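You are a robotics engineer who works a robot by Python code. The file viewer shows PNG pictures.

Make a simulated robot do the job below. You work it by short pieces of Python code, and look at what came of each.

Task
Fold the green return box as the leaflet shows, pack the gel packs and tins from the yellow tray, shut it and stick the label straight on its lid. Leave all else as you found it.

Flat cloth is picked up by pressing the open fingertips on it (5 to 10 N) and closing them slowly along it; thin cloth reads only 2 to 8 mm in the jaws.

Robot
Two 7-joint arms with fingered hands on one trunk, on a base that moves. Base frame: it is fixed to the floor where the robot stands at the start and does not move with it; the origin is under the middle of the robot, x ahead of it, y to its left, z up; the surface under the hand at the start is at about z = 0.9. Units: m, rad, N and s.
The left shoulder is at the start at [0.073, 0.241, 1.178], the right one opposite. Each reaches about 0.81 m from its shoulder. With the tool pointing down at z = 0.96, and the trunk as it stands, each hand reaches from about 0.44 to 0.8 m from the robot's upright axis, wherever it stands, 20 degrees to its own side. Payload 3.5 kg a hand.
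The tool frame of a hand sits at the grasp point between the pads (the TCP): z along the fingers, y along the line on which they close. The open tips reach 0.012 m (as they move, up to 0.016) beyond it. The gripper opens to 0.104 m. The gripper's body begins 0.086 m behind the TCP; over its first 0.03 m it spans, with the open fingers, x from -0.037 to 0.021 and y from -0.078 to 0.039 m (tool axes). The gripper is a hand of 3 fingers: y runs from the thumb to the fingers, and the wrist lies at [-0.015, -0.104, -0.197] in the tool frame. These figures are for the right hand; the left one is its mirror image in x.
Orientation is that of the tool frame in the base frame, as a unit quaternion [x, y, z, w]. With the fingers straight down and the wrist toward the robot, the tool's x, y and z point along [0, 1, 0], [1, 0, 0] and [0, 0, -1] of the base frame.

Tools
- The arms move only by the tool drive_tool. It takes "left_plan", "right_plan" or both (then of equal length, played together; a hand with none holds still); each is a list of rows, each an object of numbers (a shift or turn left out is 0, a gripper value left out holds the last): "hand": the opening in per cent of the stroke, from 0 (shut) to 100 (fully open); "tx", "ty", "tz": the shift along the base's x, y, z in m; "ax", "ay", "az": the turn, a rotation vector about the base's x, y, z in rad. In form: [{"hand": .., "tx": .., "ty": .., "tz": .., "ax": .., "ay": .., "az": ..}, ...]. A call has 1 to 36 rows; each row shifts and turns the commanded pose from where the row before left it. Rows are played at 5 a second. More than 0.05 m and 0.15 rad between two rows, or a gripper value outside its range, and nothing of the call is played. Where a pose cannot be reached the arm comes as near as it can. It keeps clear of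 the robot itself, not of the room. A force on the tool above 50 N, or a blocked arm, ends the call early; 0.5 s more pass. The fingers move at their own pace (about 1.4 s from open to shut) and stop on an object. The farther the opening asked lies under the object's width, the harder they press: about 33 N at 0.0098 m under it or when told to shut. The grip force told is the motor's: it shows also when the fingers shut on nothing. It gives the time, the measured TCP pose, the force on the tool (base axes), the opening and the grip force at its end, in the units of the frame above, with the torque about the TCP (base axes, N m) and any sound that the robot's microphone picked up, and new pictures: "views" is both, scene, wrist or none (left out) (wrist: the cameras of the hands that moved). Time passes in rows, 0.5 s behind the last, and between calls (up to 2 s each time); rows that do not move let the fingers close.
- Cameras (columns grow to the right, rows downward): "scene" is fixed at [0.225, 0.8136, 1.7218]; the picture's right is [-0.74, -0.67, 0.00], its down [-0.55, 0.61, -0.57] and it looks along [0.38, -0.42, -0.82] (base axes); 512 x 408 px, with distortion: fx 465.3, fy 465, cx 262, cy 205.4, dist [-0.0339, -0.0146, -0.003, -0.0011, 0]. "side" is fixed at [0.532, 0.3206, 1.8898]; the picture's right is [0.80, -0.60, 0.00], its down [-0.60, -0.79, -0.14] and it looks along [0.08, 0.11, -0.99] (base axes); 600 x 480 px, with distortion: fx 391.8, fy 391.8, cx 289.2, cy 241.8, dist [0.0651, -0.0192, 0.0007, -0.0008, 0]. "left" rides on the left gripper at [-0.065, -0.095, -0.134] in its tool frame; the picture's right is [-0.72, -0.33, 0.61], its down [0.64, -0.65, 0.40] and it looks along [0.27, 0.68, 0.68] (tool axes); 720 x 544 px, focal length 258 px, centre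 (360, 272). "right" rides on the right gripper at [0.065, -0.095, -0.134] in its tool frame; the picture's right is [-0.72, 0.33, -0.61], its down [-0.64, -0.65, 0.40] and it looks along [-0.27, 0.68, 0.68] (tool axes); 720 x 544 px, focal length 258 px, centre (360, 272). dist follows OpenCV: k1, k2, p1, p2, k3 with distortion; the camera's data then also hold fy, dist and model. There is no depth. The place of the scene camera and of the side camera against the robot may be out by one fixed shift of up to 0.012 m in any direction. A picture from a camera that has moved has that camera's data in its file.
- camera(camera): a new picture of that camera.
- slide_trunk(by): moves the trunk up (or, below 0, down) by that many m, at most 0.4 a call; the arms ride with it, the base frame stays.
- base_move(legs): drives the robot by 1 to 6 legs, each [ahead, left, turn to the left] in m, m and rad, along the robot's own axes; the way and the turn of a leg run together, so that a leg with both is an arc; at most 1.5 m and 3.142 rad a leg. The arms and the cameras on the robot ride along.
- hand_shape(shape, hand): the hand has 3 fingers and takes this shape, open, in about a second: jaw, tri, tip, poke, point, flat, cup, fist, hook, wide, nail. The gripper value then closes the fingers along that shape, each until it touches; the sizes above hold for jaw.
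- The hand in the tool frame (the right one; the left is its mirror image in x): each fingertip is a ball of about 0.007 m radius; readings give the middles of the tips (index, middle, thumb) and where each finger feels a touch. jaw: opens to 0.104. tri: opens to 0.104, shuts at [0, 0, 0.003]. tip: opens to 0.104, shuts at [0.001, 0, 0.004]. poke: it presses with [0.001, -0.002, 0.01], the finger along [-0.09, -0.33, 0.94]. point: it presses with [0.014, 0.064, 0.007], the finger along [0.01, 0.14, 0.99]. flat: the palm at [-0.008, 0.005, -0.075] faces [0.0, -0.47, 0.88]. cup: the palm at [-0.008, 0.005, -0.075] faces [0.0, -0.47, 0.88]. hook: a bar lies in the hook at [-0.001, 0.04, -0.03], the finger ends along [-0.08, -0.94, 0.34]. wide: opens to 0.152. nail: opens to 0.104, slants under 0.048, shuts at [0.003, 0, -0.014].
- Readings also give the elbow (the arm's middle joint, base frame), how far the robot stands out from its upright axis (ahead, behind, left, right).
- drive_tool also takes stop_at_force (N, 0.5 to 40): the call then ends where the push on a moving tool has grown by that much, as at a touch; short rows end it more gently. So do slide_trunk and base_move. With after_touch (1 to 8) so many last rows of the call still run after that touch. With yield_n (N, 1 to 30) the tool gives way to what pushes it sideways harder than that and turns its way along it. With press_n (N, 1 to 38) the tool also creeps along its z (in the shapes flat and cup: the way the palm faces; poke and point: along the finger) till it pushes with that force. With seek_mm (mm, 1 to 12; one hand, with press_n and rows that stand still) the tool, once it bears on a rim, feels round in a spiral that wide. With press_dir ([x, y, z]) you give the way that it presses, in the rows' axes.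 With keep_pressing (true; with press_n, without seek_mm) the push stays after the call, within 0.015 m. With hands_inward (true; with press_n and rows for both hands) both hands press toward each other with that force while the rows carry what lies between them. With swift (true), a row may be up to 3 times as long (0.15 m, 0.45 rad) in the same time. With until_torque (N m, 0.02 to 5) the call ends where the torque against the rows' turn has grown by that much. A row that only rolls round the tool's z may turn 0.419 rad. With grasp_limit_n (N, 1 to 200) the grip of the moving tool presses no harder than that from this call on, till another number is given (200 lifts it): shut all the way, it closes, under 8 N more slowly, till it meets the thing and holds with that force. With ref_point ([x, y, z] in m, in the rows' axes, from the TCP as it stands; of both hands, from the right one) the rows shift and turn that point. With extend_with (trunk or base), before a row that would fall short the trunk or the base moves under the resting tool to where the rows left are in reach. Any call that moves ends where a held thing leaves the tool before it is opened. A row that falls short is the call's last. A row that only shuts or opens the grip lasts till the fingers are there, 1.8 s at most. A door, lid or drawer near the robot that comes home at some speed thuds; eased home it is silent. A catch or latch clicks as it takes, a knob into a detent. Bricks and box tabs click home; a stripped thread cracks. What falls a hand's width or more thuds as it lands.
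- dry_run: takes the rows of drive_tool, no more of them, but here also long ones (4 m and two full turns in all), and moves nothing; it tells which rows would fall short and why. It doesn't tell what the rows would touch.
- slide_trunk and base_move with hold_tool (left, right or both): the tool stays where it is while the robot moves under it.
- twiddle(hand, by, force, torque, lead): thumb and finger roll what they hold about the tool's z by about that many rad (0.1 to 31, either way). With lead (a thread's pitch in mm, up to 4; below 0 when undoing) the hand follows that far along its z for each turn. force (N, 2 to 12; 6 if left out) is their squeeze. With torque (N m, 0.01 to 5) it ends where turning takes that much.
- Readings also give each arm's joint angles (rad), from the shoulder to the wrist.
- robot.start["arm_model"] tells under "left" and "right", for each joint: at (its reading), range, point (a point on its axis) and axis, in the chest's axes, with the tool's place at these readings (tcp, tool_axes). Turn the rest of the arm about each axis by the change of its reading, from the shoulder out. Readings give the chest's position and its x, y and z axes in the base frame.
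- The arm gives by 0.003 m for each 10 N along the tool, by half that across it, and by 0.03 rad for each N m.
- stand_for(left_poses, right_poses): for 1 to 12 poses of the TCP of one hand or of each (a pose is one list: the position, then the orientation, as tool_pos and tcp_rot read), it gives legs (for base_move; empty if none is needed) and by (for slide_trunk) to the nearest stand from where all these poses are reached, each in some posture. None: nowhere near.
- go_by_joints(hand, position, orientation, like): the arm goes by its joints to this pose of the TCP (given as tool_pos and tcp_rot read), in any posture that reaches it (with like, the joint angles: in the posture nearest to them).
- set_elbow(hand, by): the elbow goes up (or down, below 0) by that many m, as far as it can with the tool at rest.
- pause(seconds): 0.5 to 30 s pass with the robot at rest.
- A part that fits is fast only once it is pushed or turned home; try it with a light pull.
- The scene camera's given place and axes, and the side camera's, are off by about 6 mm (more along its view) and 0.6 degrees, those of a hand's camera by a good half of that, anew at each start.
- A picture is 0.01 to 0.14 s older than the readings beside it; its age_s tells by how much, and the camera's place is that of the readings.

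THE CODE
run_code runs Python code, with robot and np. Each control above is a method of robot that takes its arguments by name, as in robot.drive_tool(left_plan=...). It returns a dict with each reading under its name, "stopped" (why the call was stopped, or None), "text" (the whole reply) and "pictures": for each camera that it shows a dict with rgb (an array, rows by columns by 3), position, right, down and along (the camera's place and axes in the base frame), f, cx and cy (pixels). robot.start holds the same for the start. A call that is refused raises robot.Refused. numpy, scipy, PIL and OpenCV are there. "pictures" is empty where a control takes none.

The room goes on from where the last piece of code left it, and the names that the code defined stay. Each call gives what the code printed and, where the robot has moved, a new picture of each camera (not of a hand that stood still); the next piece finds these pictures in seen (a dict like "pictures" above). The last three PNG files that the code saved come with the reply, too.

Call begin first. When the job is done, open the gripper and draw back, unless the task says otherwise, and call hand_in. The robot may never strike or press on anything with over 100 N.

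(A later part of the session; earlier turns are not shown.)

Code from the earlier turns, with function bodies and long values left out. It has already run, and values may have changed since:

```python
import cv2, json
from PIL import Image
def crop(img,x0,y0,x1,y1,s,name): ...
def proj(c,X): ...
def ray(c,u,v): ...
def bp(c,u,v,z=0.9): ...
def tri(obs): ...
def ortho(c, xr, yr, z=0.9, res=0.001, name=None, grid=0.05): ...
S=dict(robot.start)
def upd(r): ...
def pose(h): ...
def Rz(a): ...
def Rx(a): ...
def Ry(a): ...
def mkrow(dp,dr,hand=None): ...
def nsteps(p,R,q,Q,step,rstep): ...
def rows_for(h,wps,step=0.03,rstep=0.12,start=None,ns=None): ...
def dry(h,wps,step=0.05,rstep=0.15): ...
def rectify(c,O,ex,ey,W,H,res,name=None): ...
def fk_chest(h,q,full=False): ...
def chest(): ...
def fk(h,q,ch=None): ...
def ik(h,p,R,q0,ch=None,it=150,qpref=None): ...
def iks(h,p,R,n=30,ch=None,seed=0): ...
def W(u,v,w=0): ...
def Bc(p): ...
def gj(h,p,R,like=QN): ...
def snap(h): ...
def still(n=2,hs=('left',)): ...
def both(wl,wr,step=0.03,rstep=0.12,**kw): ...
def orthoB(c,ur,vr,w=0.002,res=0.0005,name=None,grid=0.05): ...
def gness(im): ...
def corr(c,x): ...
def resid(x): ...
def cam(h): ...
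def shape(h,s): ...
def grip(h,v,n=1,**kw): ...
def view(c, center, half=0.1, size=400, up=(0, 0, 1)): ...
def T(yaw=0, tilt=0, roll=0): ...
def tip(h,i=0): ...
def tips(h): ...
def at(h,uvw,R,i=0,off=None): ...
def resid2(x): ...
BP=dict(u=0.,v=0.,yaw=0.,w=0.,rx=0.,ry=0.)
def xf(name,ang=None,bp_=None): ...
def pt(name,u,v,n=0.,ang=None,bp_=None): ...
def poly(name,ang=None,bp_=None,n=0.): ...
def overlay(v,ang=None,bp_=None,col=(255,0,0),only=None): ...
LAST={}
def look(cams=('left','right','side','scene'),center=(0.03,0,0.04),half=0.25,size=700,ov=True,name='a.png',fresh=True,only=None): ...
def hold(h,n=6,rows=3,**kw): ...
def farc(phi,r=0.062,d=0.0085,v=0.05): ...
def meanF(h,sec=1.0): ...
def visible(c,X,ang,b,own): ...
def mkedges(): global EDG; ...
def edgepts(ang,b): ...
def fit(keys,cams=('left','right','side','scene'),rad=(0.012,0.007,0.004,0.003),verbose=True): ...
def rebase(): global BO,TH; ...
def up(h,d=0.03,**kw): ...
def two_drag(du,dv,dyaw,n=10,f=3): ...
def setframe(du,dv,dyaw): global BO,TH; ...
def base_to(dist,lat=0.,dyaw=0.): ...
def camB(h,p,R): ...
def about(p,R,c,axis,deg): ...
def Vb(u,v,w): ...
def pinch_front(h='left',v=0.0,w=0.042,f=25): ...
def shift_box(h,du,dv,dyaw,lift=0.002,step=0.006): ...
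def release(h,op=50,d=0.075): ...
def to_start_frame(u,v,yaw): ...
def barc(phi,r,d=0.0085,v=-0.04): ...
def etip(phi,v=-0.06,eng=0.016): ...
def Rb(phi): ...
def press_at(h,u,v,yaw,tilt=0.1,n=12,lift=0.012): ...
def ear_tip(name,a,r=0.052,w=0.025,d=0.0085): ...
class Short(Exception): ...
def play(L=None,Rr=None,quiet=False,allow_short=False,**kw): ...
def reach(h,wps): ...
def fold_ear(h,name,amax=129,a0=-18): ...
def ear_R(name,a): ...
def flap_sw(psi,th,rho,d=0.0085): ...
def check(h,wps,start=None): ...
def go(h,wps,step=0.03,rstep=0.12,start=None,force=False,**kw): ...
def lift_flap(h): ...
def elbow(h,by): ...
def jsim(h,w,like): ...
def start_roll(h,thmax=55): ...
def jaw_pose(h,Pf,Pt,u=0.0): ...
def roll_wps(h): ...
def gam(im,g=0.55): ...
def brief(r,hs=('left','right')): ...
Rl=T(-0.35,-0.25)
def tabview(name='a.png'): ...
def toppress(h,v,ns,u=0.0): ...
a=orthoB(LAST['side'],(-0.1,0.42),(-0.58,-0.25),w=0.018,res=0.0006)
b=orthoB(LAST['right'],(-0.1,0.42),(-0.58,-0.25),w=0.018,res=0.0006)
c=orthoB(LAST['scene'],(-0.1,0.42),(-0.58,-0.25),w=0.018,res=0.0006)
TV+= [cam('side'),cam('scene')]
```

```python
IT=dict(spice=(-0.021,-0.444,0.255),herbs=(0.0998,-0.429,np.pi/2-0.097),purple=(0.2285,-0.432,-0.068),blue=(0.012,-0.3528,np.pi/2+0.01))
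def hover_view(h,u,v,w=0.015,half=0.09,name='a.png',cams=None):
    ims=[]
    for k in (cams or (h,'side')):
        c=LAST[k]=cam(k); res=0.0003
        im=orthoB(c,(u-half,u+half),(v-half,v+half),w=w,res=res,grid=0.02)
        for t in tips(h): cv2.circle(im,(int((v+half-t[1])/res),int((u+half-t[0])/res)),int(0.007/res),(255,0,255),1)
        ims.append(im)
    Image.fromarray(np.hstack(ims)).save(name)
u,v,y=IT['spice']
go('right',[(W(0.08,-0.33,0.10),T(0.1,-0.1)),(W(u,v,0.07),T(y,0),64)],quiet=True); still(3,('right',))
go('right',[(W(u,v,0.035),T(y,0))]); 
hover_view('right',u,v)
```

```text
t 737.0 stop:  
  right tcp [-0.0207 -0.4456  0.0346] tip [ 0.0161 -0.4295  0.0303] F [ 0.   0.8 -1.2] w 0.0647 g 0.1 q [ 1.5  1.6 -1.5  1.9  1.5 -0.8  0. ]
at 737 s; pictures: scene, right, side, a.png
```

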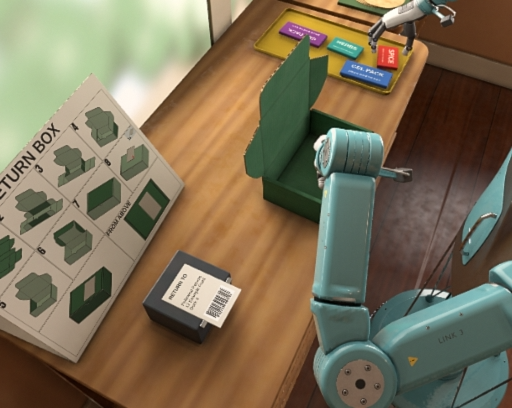

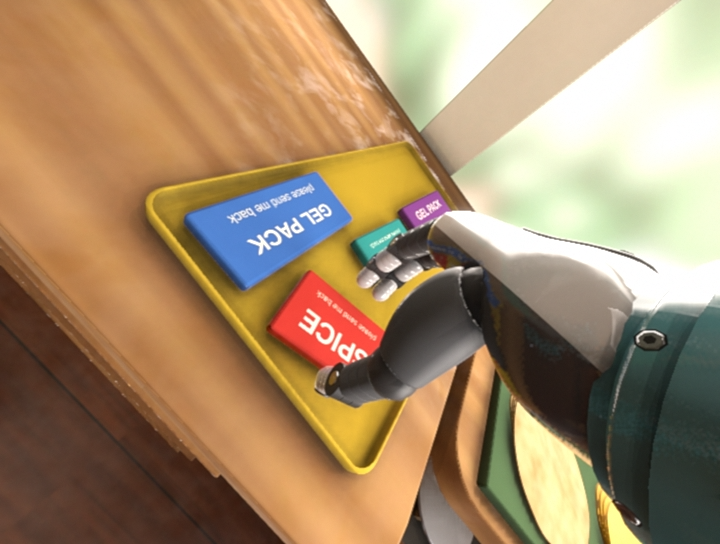

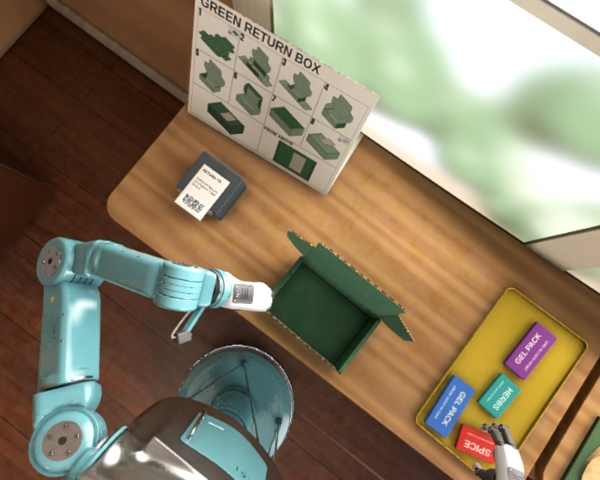

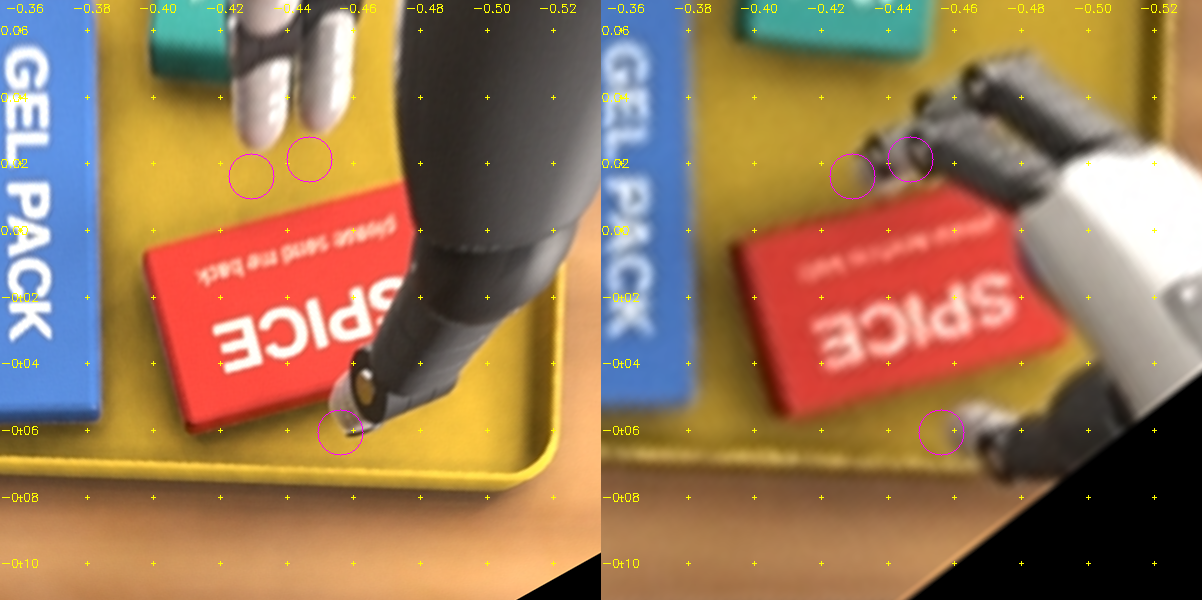

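```python
def pick(h,u,v,R,wt=0.012,f=10,lift=0.04):
    r=go(h,[(W(u,v,wt),R)],step=0.005,stop_at_force=2.5)
    if r['stopped']:
        p,_=pose(h); go(h,[(p+[0,0,0.0012],None)])
    print(tips(h).round(4))
    if tips(h)[:,2].max()>0.016: print('HIGH'); return
    r=grip(h,0,2,grasp_limit_n=f); brief(r,[h])
    p,_=pose(h); go(h,[(p+[0,0,0.01],None)],step=0.005,quiet=True); go(h,[(p+[0,0,lift],None)],step=0.015)
pick('right',u-0.0015,v,T(y,0))
print(meanF('right'))
```

```text
t 738.8 stop: stopped in row 5 (right hand): the force on the tool changed by as much as was asked; the commanded pose now l 
  right tcp [-0.0232 -0.4419  0.0163] tip [ 0.0136 -0.4258  0.012 ] F [1.4 0.  1.7] w 0.0648 g 0.1 q [ 1.5  1.6 -1.6  1.9  1.5 -0.7  0.1] touch [-, [-0.0073, 0.0396, 0.0118], [0.0032, -0.0492, 0.004]]
t 739.5 stop:  
  right tcp [-0.0237 -0.4431  0.0173] tip [ 0.0072 -0.4283  0.0133] F [0.3 0.2 0.5] w 0.0564 g 0.0 q [ 1.5  1.6 -1.6  1.9  1.5 -0.7  0.1] touch [[0.0056, 0.0295, 0.0038], -, [0.001, -0.0266, 0.0029]]
[[ 0.0072 -0.4283  0.0133]
 [ 0.0153 -0.4445  0.0137]
 [-0.0566 -0.4512  0.0145]]
t 741.2 stop:  
  right tcp [-0.0236 -0.4431  0.0174] tip [ 0.0056 -0.4291  0.013 ] F [-0.6  0.8 -0.5] w 0.0499 g 10.3 q [ 1.5  1.6 -1.6  1.9  1.5 -0.7  0.1] touch [[0.0062, 0.0265, 0.0047], [-0.0107, 0.0265, 0.0041], [-0.0002, -0.0306, 0.003]]
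t 742.8 stop:  
  right tcp [-0.0228 -0.4416  0.0575] tip [ 0.0054 -0.4283  0.0534] F [ 0.  -0.6 -0.2] w 0.0492 g 10.5 q [ 1.6  1.6 -1.5  1.9  1.5 -0.9  0.1] touch [[0.0064, 0.0261, 0.0038], [-0.0122, 0.0258, 0.0038], [0.0001, -0.0294, 0.0037]]
[ 0.7164  0.311  -0.3   ]
at 744 s; pictures: scene, right, side
```

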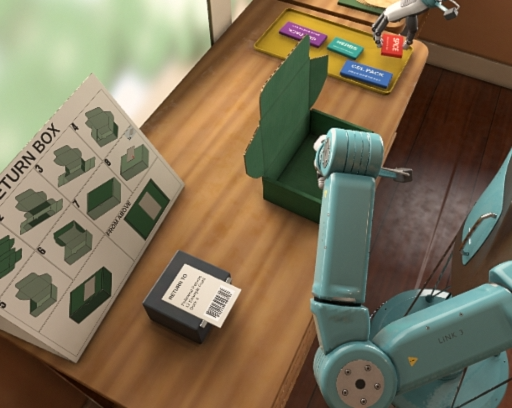

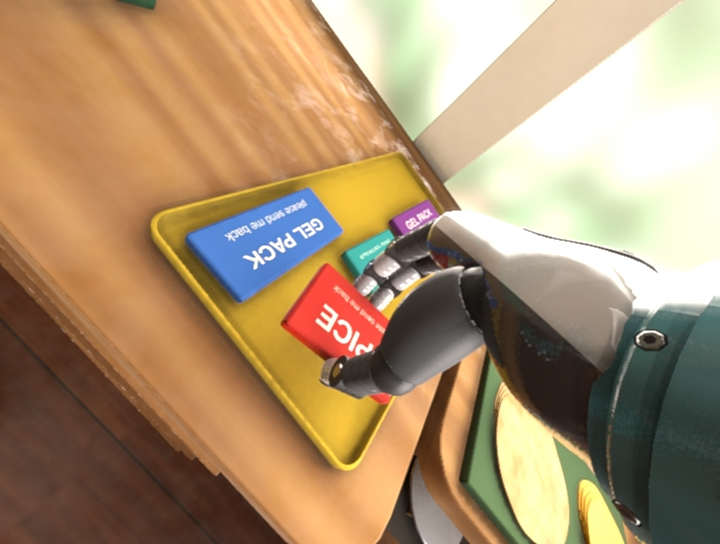

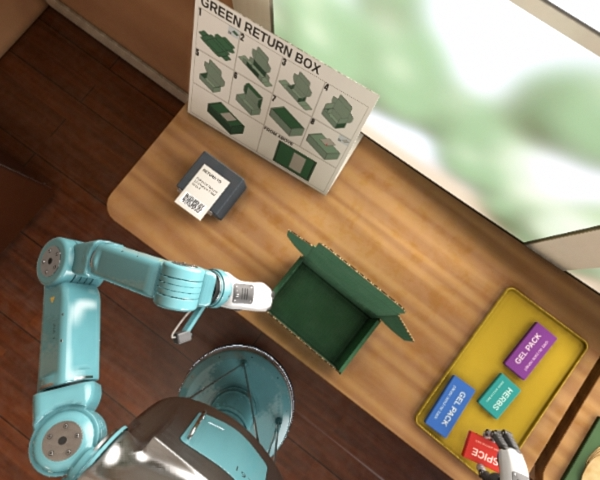

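```python
def WB(u,v,w): 
    d=Rz(BP['yaw']).apply([u,v,0]); return W(BP['u']+d[0],BP['v']+d[1],w)
def TB(yaw=0,tilt=0,roll=0): return T(yaw+BP['yaw'],tilt,roll)
go('left',[(W(-0.02,0.26,0.17),T(-1.1,0))],quiet=True)
go('right',[(W(-0.025,-0.42,0.12),T(0.2,0)),(W(-0.025,-0.1,0.12),TB(0.1)),(WB(-0.01,0.044,0.12),TB())],step=0.025,quiet=True)
go('right',[(WB(0.002,0.044,0.085),TB())],step=0.015,stop_at_force=3)
go('right',[(WB(0.002,0.044,0.035),TB())],step=0.015,stop_at_force=3)
look(half=0.16,center=(0,0.03,0.03),ov=False)
```

```text
t 752.0 stop:  
  right tcp [0.0056 0.0585 0.0864] tip [0.0369 0.0624 0.0824] F [-0.2  0.3 -0.9] w 0.0491 g 10.0 q [ 1.7  0.1 -1.5  1.7  0.9 -1.7  1.6] touch [[0.005, 0.0266, 0.0039], [-0.0116, 0.0256, 0.0039], [-0.0005, -0.0302, 0.0032]]
t 754.4 stop:  
  right tcp [0.0033 0.0612 0.0349] tip [0.0345 0.0651 0.0307] F [-0.2  0.1 -0.6] w 0.0491 g 9.7 q [ 1.6  0.1 -1.6  1.7  0.8 -1.6  1.7] touch [[0.0052, 0.0263, 0.0045], [-0.0108, 0.0259, 0.0042], [-0.0006, -0.0298, 0.003]]
at 754 s; pictures: scene, right, left, side, a.png
```

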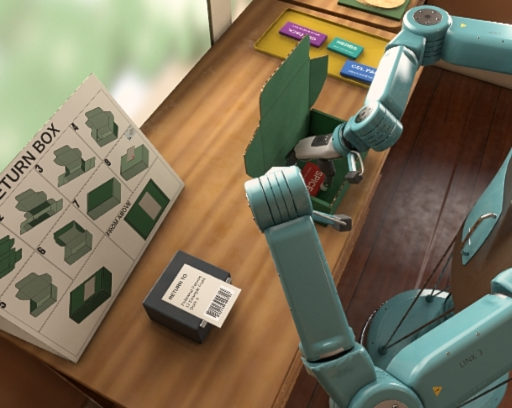

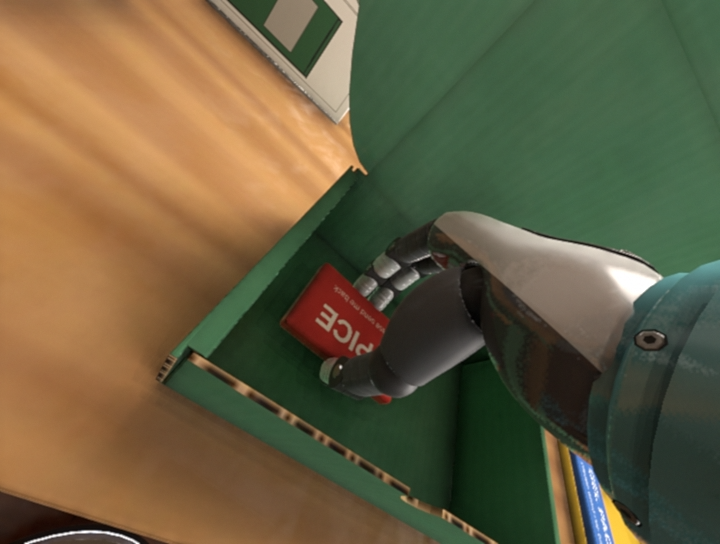

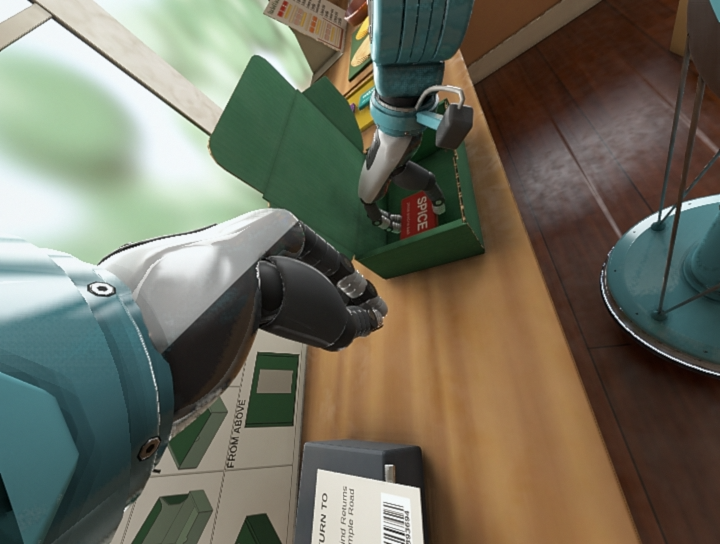

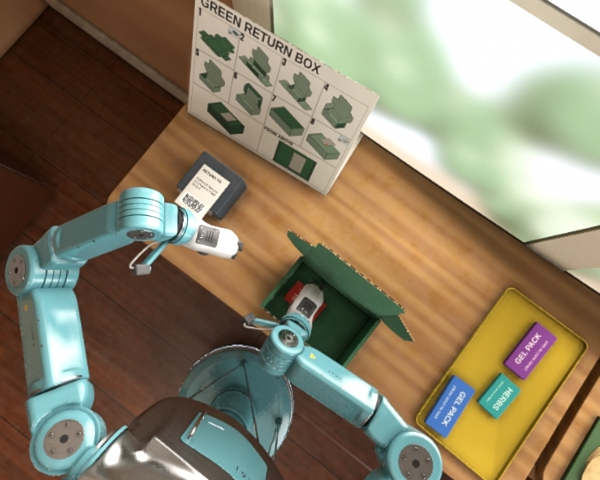

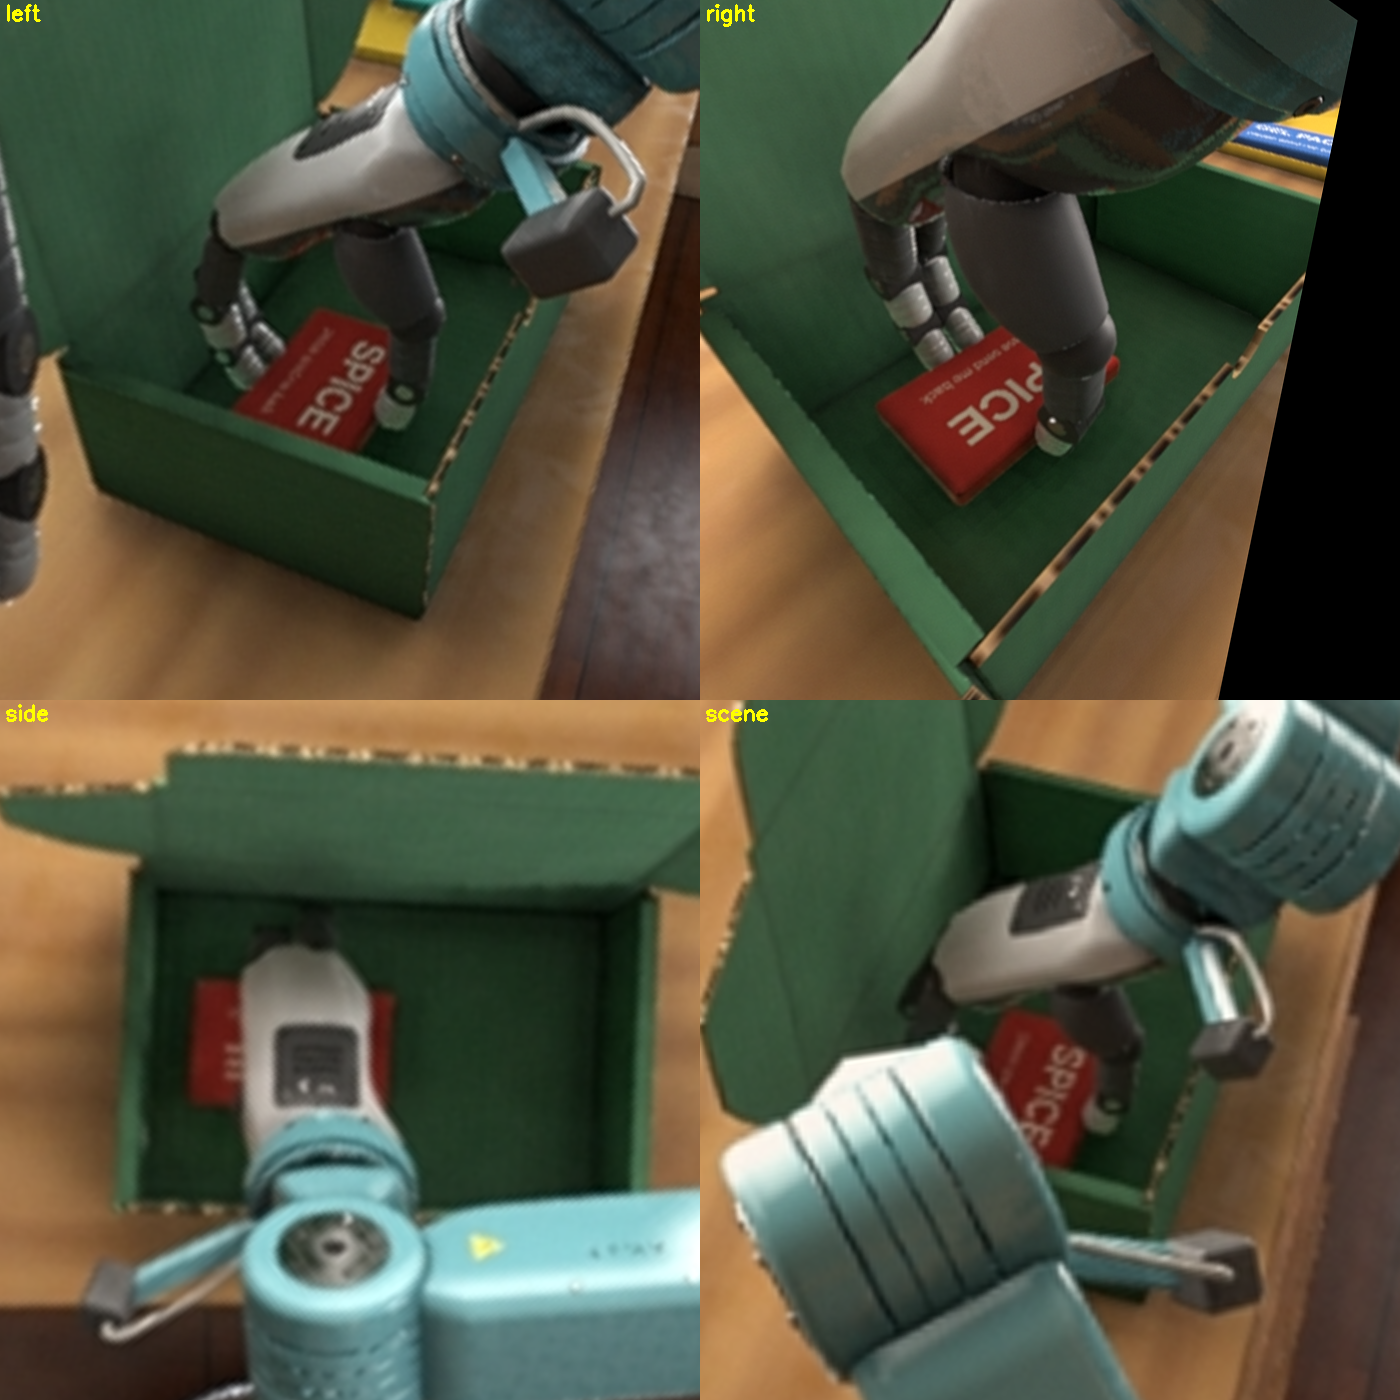

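```python
def put(h,p,R,op,wmin=0.01):
    q=np.array(p); q[2]=0.9+wmin
    r=go(h,[(p,R),(q,R)],step=0.005,stop_at_force=2.5)
    grip(h,op,2); 
    p1,_=pose(h); go(h,[([p1[0],p1[1],0.9+0.12],None)],step=0.02,stop_at_force=4,quiet=True)
put('right',WB(0.002,0.047,0.028),TB(),64)
LAST['right']=cam('right')
u,v,y=IT['herbs']
wp=[(W(-0.025,-0.1,0.12),TB(0.2)),(W(-0.02,-0.26,0.12),T(0.7)),(W(u,v,0.09),T(y),68)]
print(reach('right',wp+[(W(u,v,0.016),T(y))]))
```

```text
t 756.3 stop: stopped in row 6 (right hand): the force on the tool changed by as much as was asked; the commanded pose now l 
  right tcp [0.0011 0.0624 0.016 ] tip [0.0323 0.0666 0.012 ] F [ 0.4  0.1 -0.4] w 0.0495 g 9.6 q [ 1.6  0.1 -1.6  1.7  0.8 -1.6  1.7] touch [[0.0074, 0.0258, 0.0049], [-0.0112, 0.0247, 0.0051], [0.001, -0.0304, 0.0025]]
[0.306 0.339 0.596 0.599]
at 762 s; pictures: scene, right, side
```

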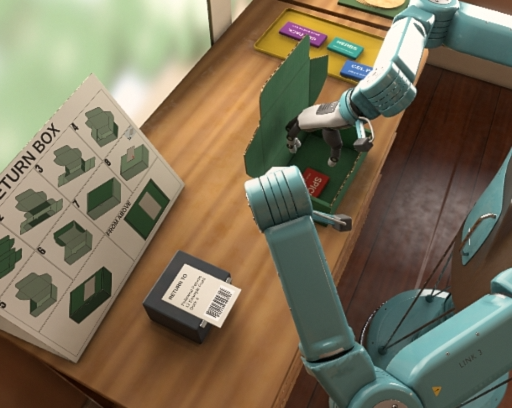

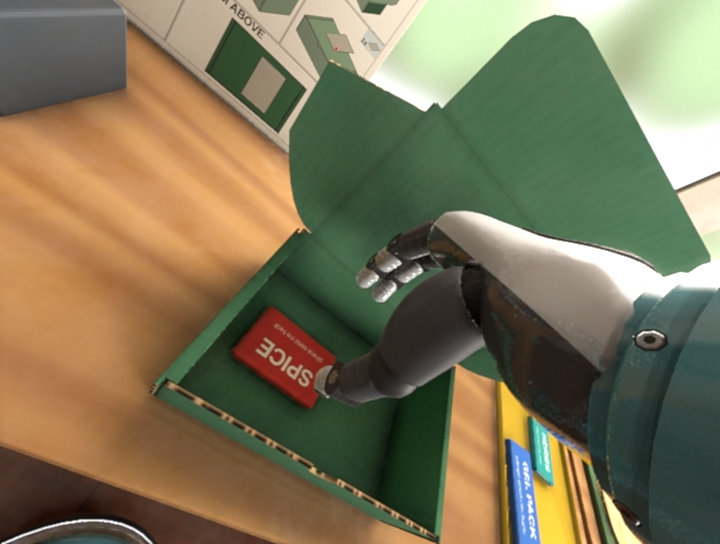

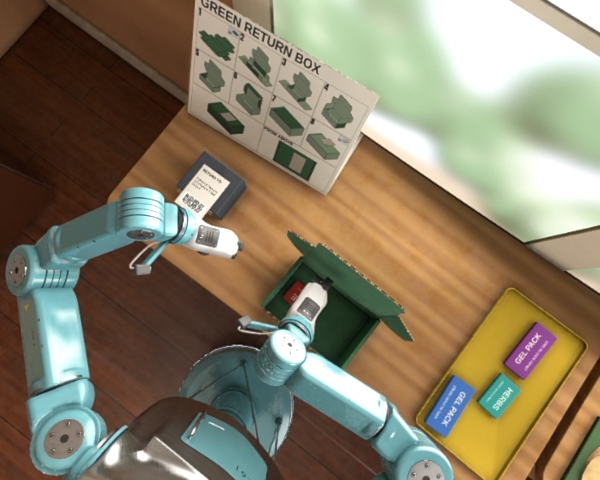

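```python
Rh=T(y,0,-0.16)
wp=[(W(-0.025,-0.1,0.12),TB(0.2)),(W(-0.02,-0.26,0.12),T(0.7)),(W(u,v,0.08),Rh,68)]
print(reach('right',wp+[(W(u,v,0.016),Rh)]))
go('right',wp,quiet=True); still(2,('right',))
go('right',[(W(u,v,0.035),Rh)]); 
hover_view('right',u,v)
```

```text
[0.306 0.339 0.567 0.57 ]
t 768.2 stop:  
  right tcp [ 0.1019 -0.4286  0.0344] tip [ 0.1004 -0.3866  0.0297] F [0.3 0.1 0.2] w 0.0714 g 0.1 q [ 1.5  0.8 -1.2  0.6  2.  -1.5 -1.8]
at 768 s; pictures: scene, right, side, a.png
```

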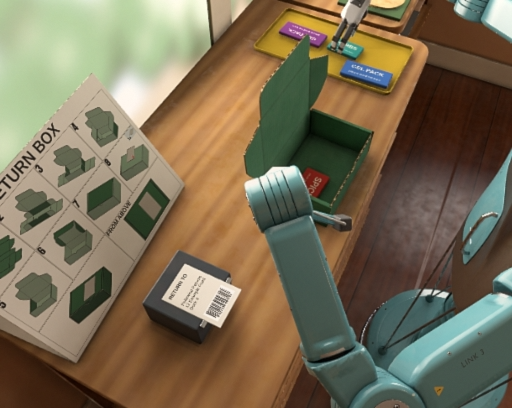

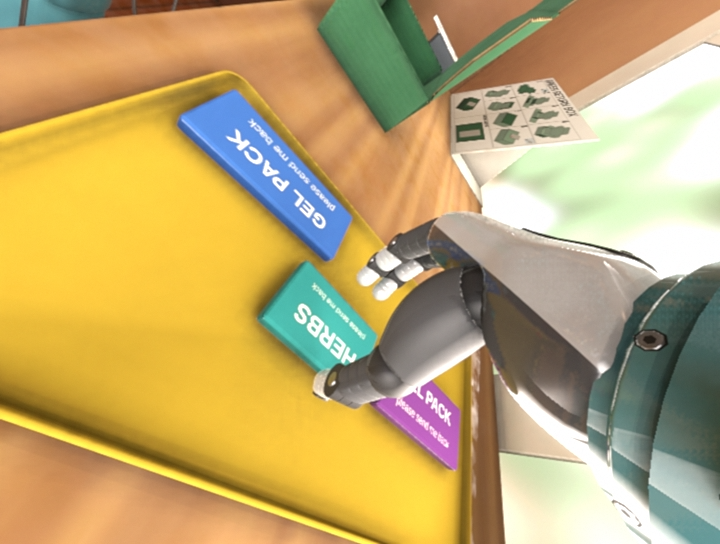

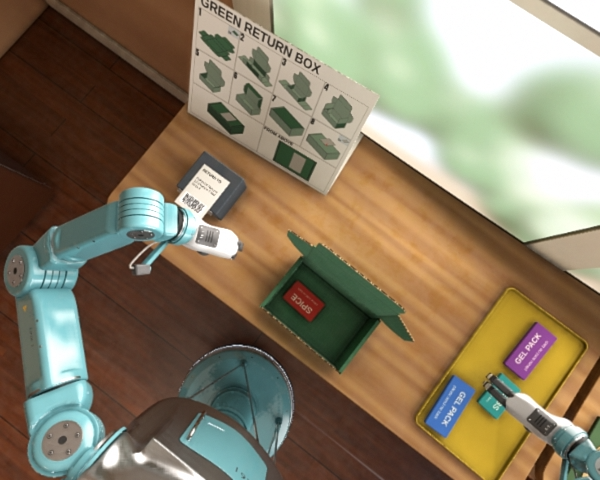

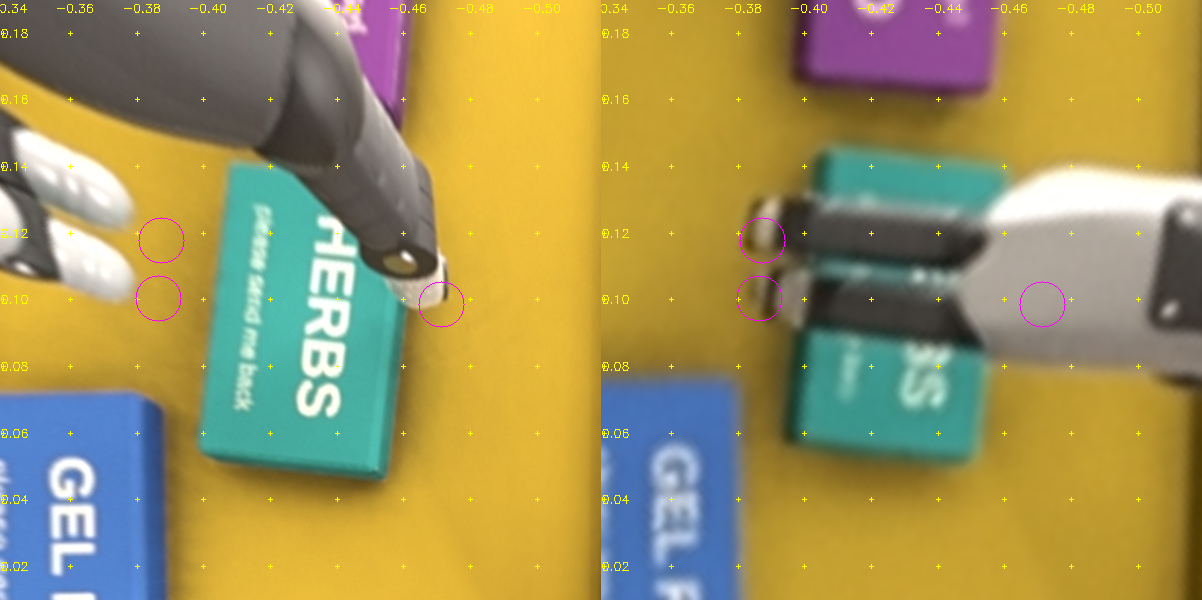

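```python
pick('right',0.0965,-0.429,Rh,wt=0.0165,lift=0.05)
Rp=TB(0,0,-0.16)
go('right',[(W(0.02,-0.36,0.11),T(1.0,0,-0.16)),(W(-0.025,-0.25,0.12),T(0.3,0,-0.16)),(WB(-0.02,-0.047,0.12),Rp)],step=0.025,quiet=True)
go('right',[(WB(0.003,-0.047,0.085),Rp),(WB(0.003,-0.047,0.035),Rp)],step=0.015,stop_at_force=3)
look(half=0.14,center=(0,0.0,0.03),ov=False,cams=('right','side'))
```

```text
t 769.4 stop:  
  right tcp [ 0.0945 -0.4275  0.0166] tip [ 0.093  -0.3855  0.0118] F [ 1.4 -0.1  0.1] w 0.0714 g 0.0 q [ 1.5  0.8 -1.2  0.6  2.  -1.5 -1.8] touch [[0.0095, 0.0462, 0.0116], -, -]
[[ 0.093  -0.3855  0.0118]
 [ 0.1101 -0.3864  0.0141]
 [ 0.0911 -0.4703  0.0137]]
t 770.9 stop:  
  right tcp [ 0.0942 -0.4275  0.0169] tip [ 0.0919 -0.3964  0.0117] F [-0.2 -1.6  1.1] w 0.0522 g 9.9 q [ 1.5  0.8 -1.2  0.6  2.  -1.5 -1.8] touch [[0.0082, 0.0291, 0.0077], [-0.0109, 0.0248, 0.004], [-0.0006, -0.0314, 0.0029]]
t 772.7 stop:  
  right tcp [ 0.0933 -0.4286  0.0662] tip [ 0.0907 -0.3982  0.061 ] F [-0.5 -0.3 -1.2] w 0.0493 g 10.0 q [ 1.5  0.9 -1.2  0.7  2.  -1.6 -1.7] touch [[0.0062, 0.0252, 0.0038], [-0.0102, 0.0253, 0.0042], [-0.0005, -0.0312, 0.0024]]
t 781.2 stop:  
  right tcp [ 0.0013 -0.0306  0.0349] tip [ 0.0315 -0.0262  0.0297] F [-0.7 -0.1 -0.4] w 0.0491 g 10.0 q [ 1.7  0.3 -1.7  1.9  0.9 -1.7  1.6] touch [[0.0055, 0.0256, 0.0042], [-0.0102, 0.0249, 0.005], [0.0002, -0.0311, 0.0025]]
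at 781 s; pictures: scene, right, side, a.png
```

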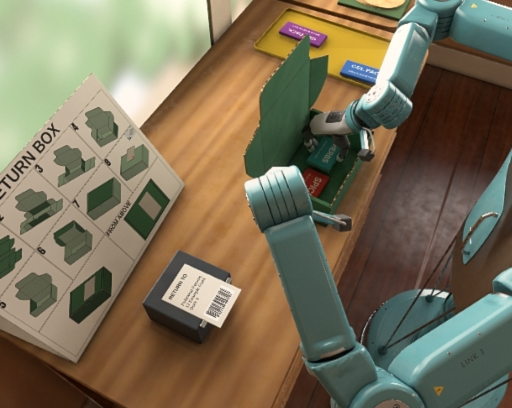

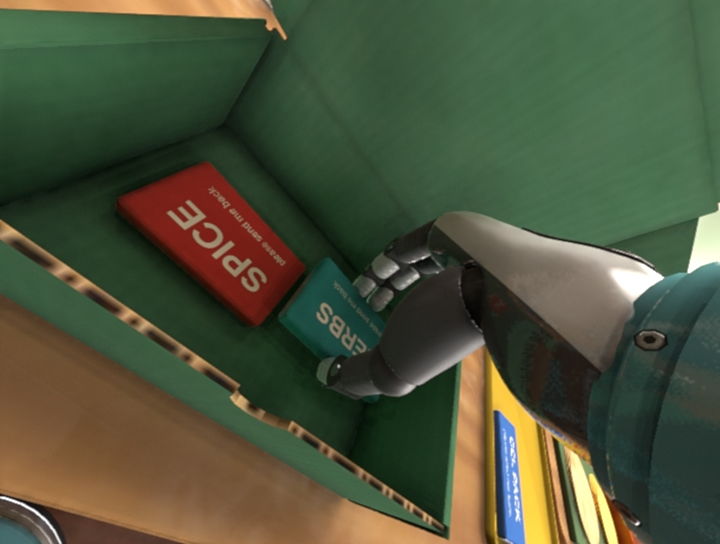

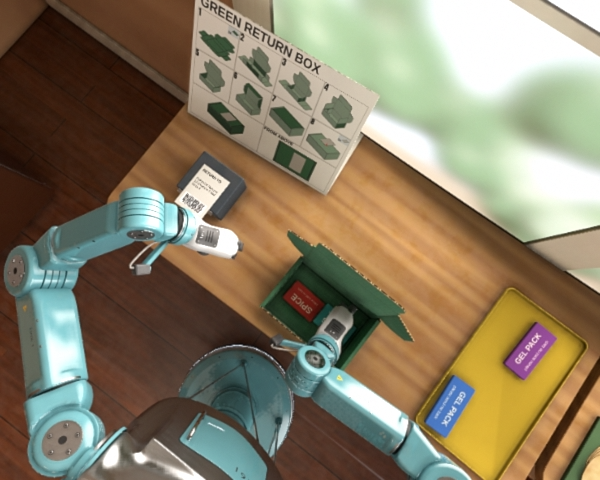

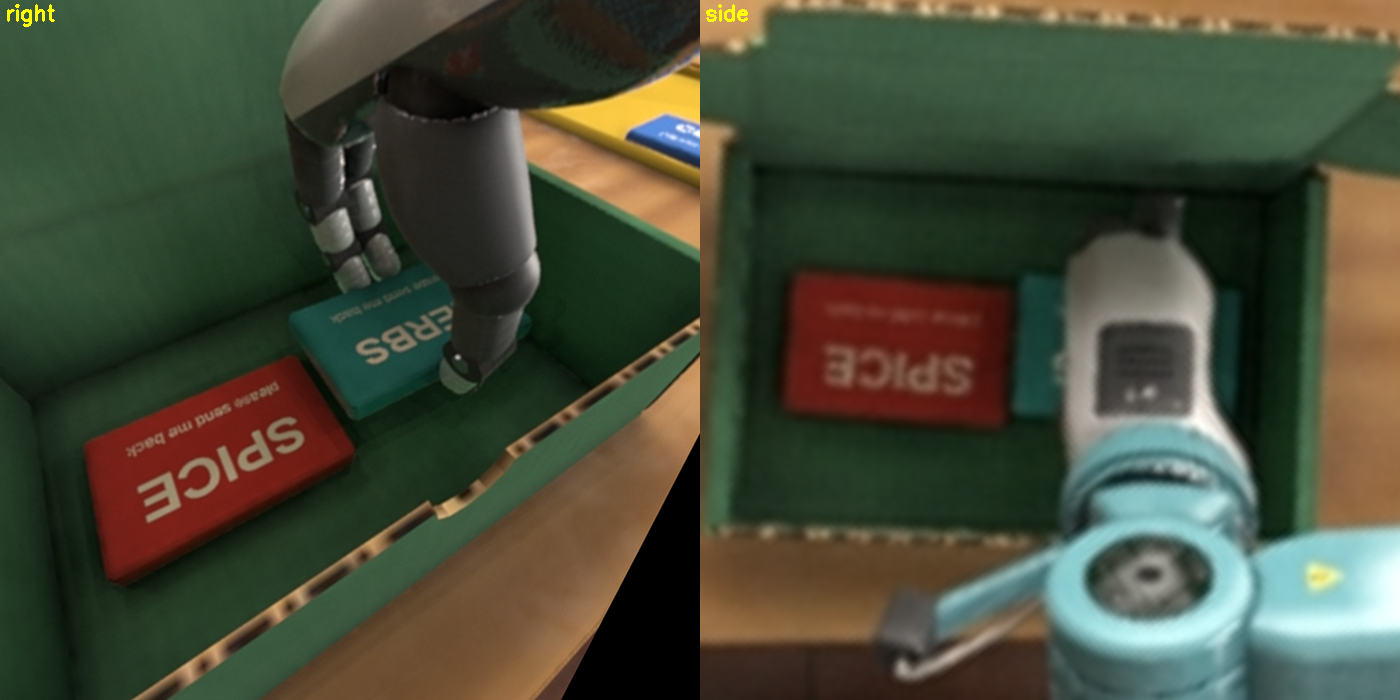

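```python
put('right',WB(0.003,-0.049,0.028),Rp,64)
u,v,y=IT['purple']
go('right',[(W(-0.025,-0.12,0.125),TB(0.1)),(W(-0.02,-0.27,0.125),T(0)),(W(0.1,-0.38,0.1),T(y))],quiet=True)
shape('right','wide'); print(S['right_fingertips'],S['right_width'])
Rw=T(y,0)
print(reach('right',[(W(u,v,0.06),Rw),(W(u,v,0.0),Rw)]))
```

```text
t 783.0 stop: stopped in row 6 (right hand): the force on the tool changed by as much as was asked; the commanded pose now l 
  right tcp [-0.0011 -0.0333  0.0165] tip [ 0.0287 -0.0296  0.0119] F [-0.9  0.2  1.9] w 0.0492 g 10.2 q [ 1.7  0.3 -1.7  1.9  0.8 -1.6  1.7] touch [[0.0069, 0.0247, 0.0048], [-0.0111, 0.0236, 0.0044], [-0.0005, -0.0308, 0.0031]]
[[0.0058, 0.0816, -0.0139], [-0.0112, 0.0817, -0.0126], [-0.0009, -0.083, -0.0133]] 0.1505
[0.574 0.579]
at 793 s; pictures: scene, right, side
```

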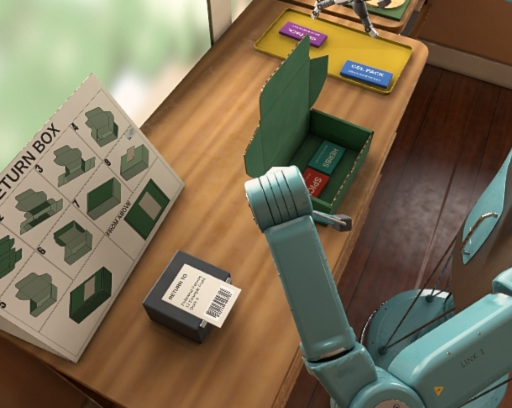

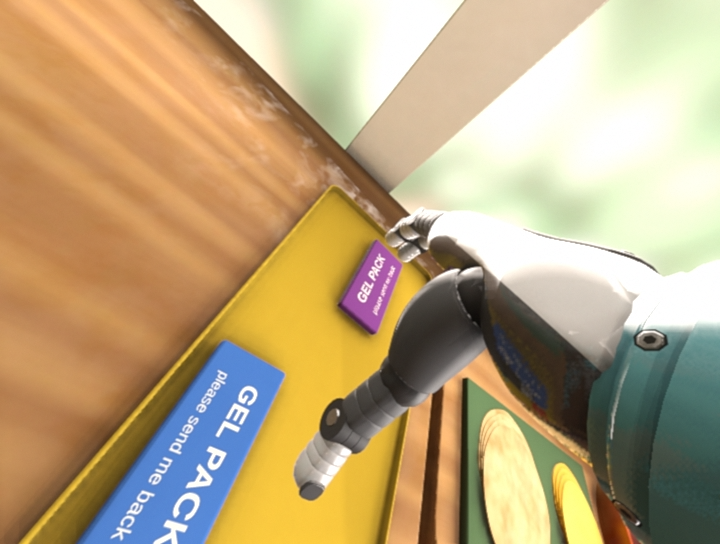

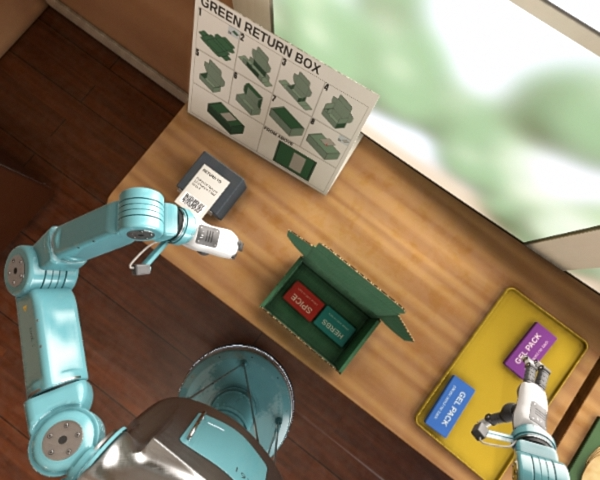

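```python
for pc in (83,95):
    grip('right',pc,3); print(pc,S['right_fingertips'],S['right_width'])
go('right',[(W(u-0.002,v,0.06),Rw),(W(u-0.002,v,0.022),Rw)]); 
hover_view('right',u,v,half=0.11)
print(tips('right'))
```

```text
83 [[0.0055, 0.0699, -0.0047], [-0.0113, 0.07, -0.0023], [-0.0001, -0.0694, -0.0037]] 0.1254
95 [[0.006, 0.0798, -0.0114], [-0.0105, 0.0792, -0.0101], [0.0, -0.0812, -0.0124]] 0.1448
t 798.4 stop:  
  right tcp [ 0.2273 -0.4323  0.0235] tip [ 0.3073 -0.4317  0.0349] F [ 0.2  0.8 -0.4] w 0.1449 g 0.0 q [ 1.6  0.6 -1.4  0.5  1.4 -0.9 -0. ]  
[[ 0.3073 -0.4317  0.0349]
 [ 0.3056 -0.4482  0.0336]
 [ 0.1463 -0.4267  0.0359]]
at 798 s; pictures: scene, right, side, a.png
```

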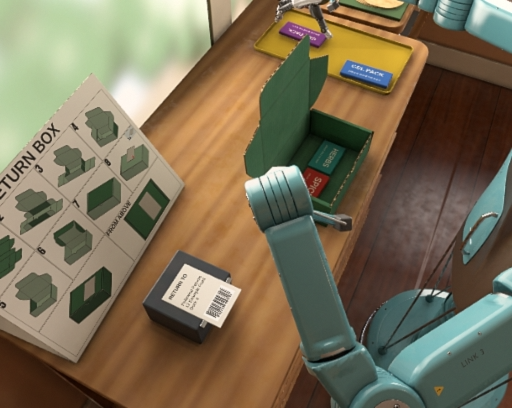

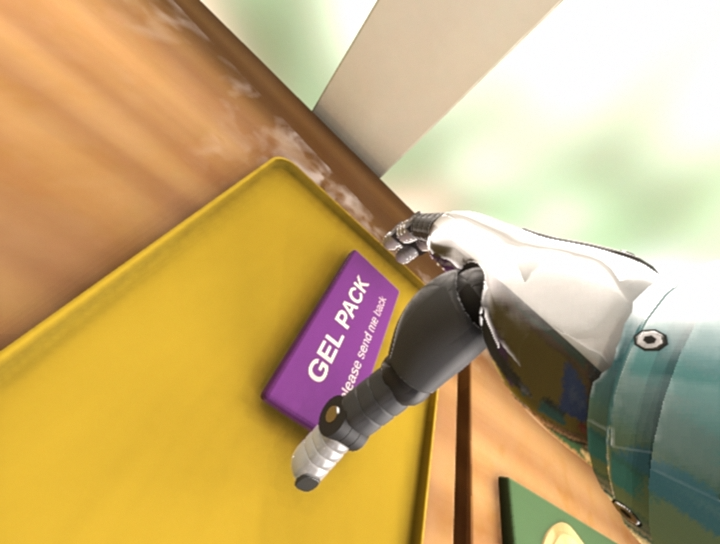

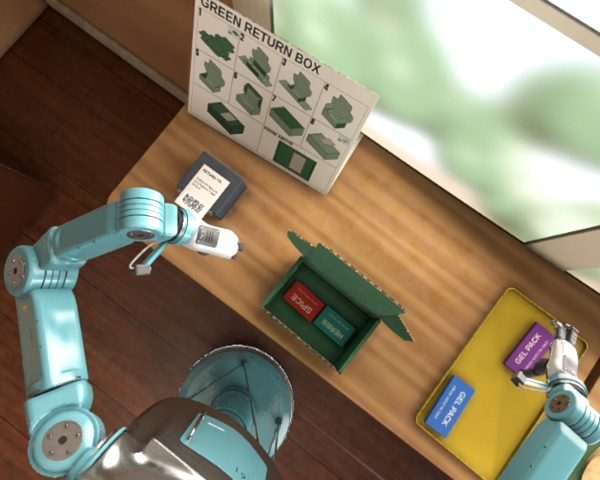

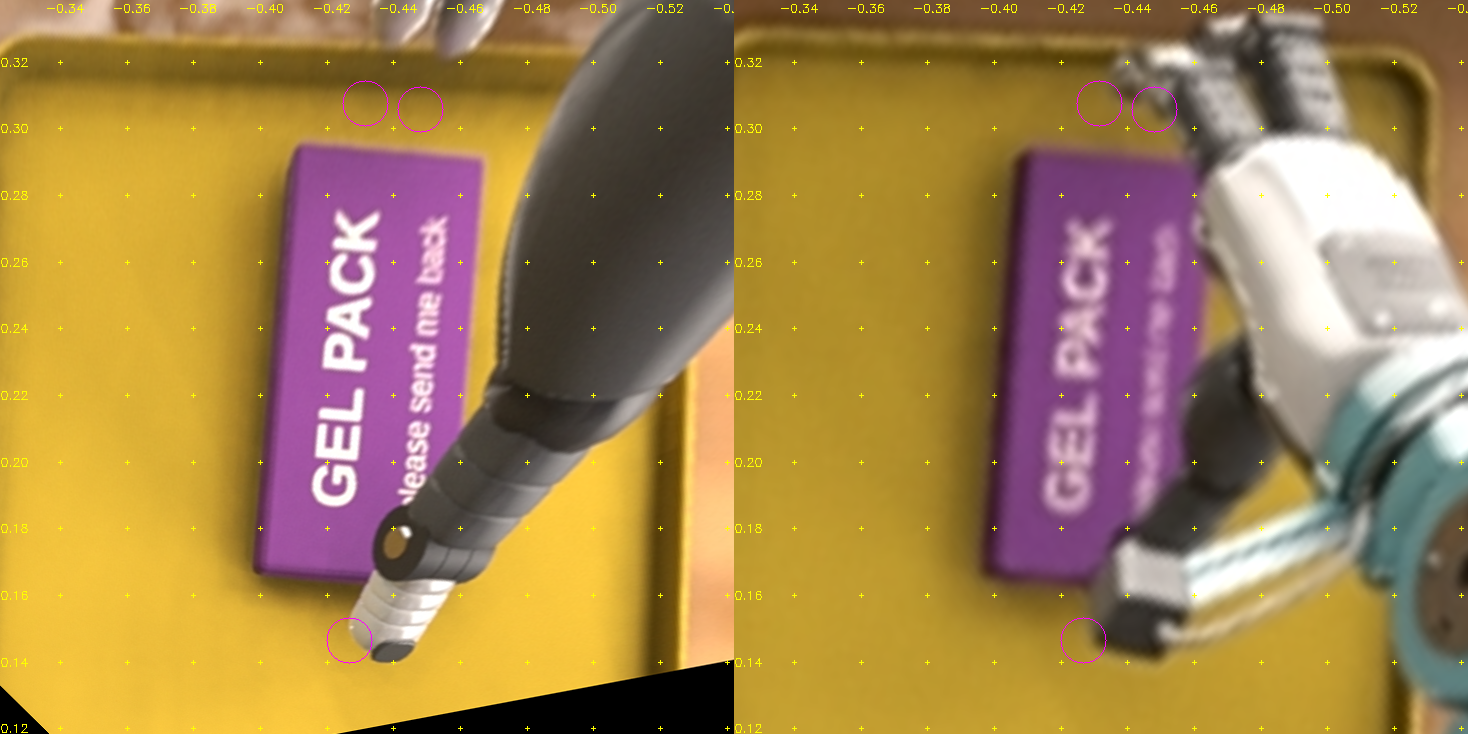

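```python
r=go('right',[(W(0.229,-0.4325,0.0088),Rw,93)],step=0.005,stop_at_force=2.5)
print(tips('right'))
r=grip('right',0,2,grasp_limit_n=10); brief(r,['right']); print(tips('right'))
p,_=pose('right'); go('right',[(p+[0,0,0.01],None)],step=0.005,quiet=True); go('right',[(p+[0,0,0.03],None)],step=0.015)
look(half=0.12,center=(0.23,-0.43,0.03),ov=False,cams=('right','scene'))
```

```text
t 799.4 stop:  
  right tcp [ 0.229  -0.4322  0.0093] tip [ 0.3063 -0.4312  0.0182] F [-0.1  1.  -0.4] w 0.1405 g 0.0 q [ 1.5  0.6 -1.3  0.5  1.4 -0.8 -0.1]  
[[ 0.3063 -0.4312  0.0182]
 [ 0.3057 -0.4482  0.017 ]
 [ 0.1509 -0.4266  0.0193]]
t 800.7 stop:  
  right tcp [ 0.2299 -0.4319  0.0122] tip [ 0.2998 -0.4311  0.0159] F [ 2.5 -0.1  4.2] w 0.1275 g 0.0 q [ 1.5  0.6 -1.3  0.5  1.4 -0.8 -0.1] touch [-, [-0.009, 0.0673, 0.0094], -]
[[ 0.2998 -0.4311  0.0159]
 [ 0.2935 -0.4474  0.0115]
 [ 0.1528 -0.4265  0.0205]]
t 802.7 stop: stopped in row 2 (right hand): the held thing left the tool; the commanded pose is now the measured one 
  right tcp [ 0.2316 -0.4317  0.0362] tip [ 0.2809 -0.4287  0.0328] F [-0.3  0.7  0.3] w 0.0866 g 0.0 q [ 1.6  0.6 -1.3  0.5  1.4 -0.9 -0.1]
at 803 s; pictures: scene, right, side, a.png
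```

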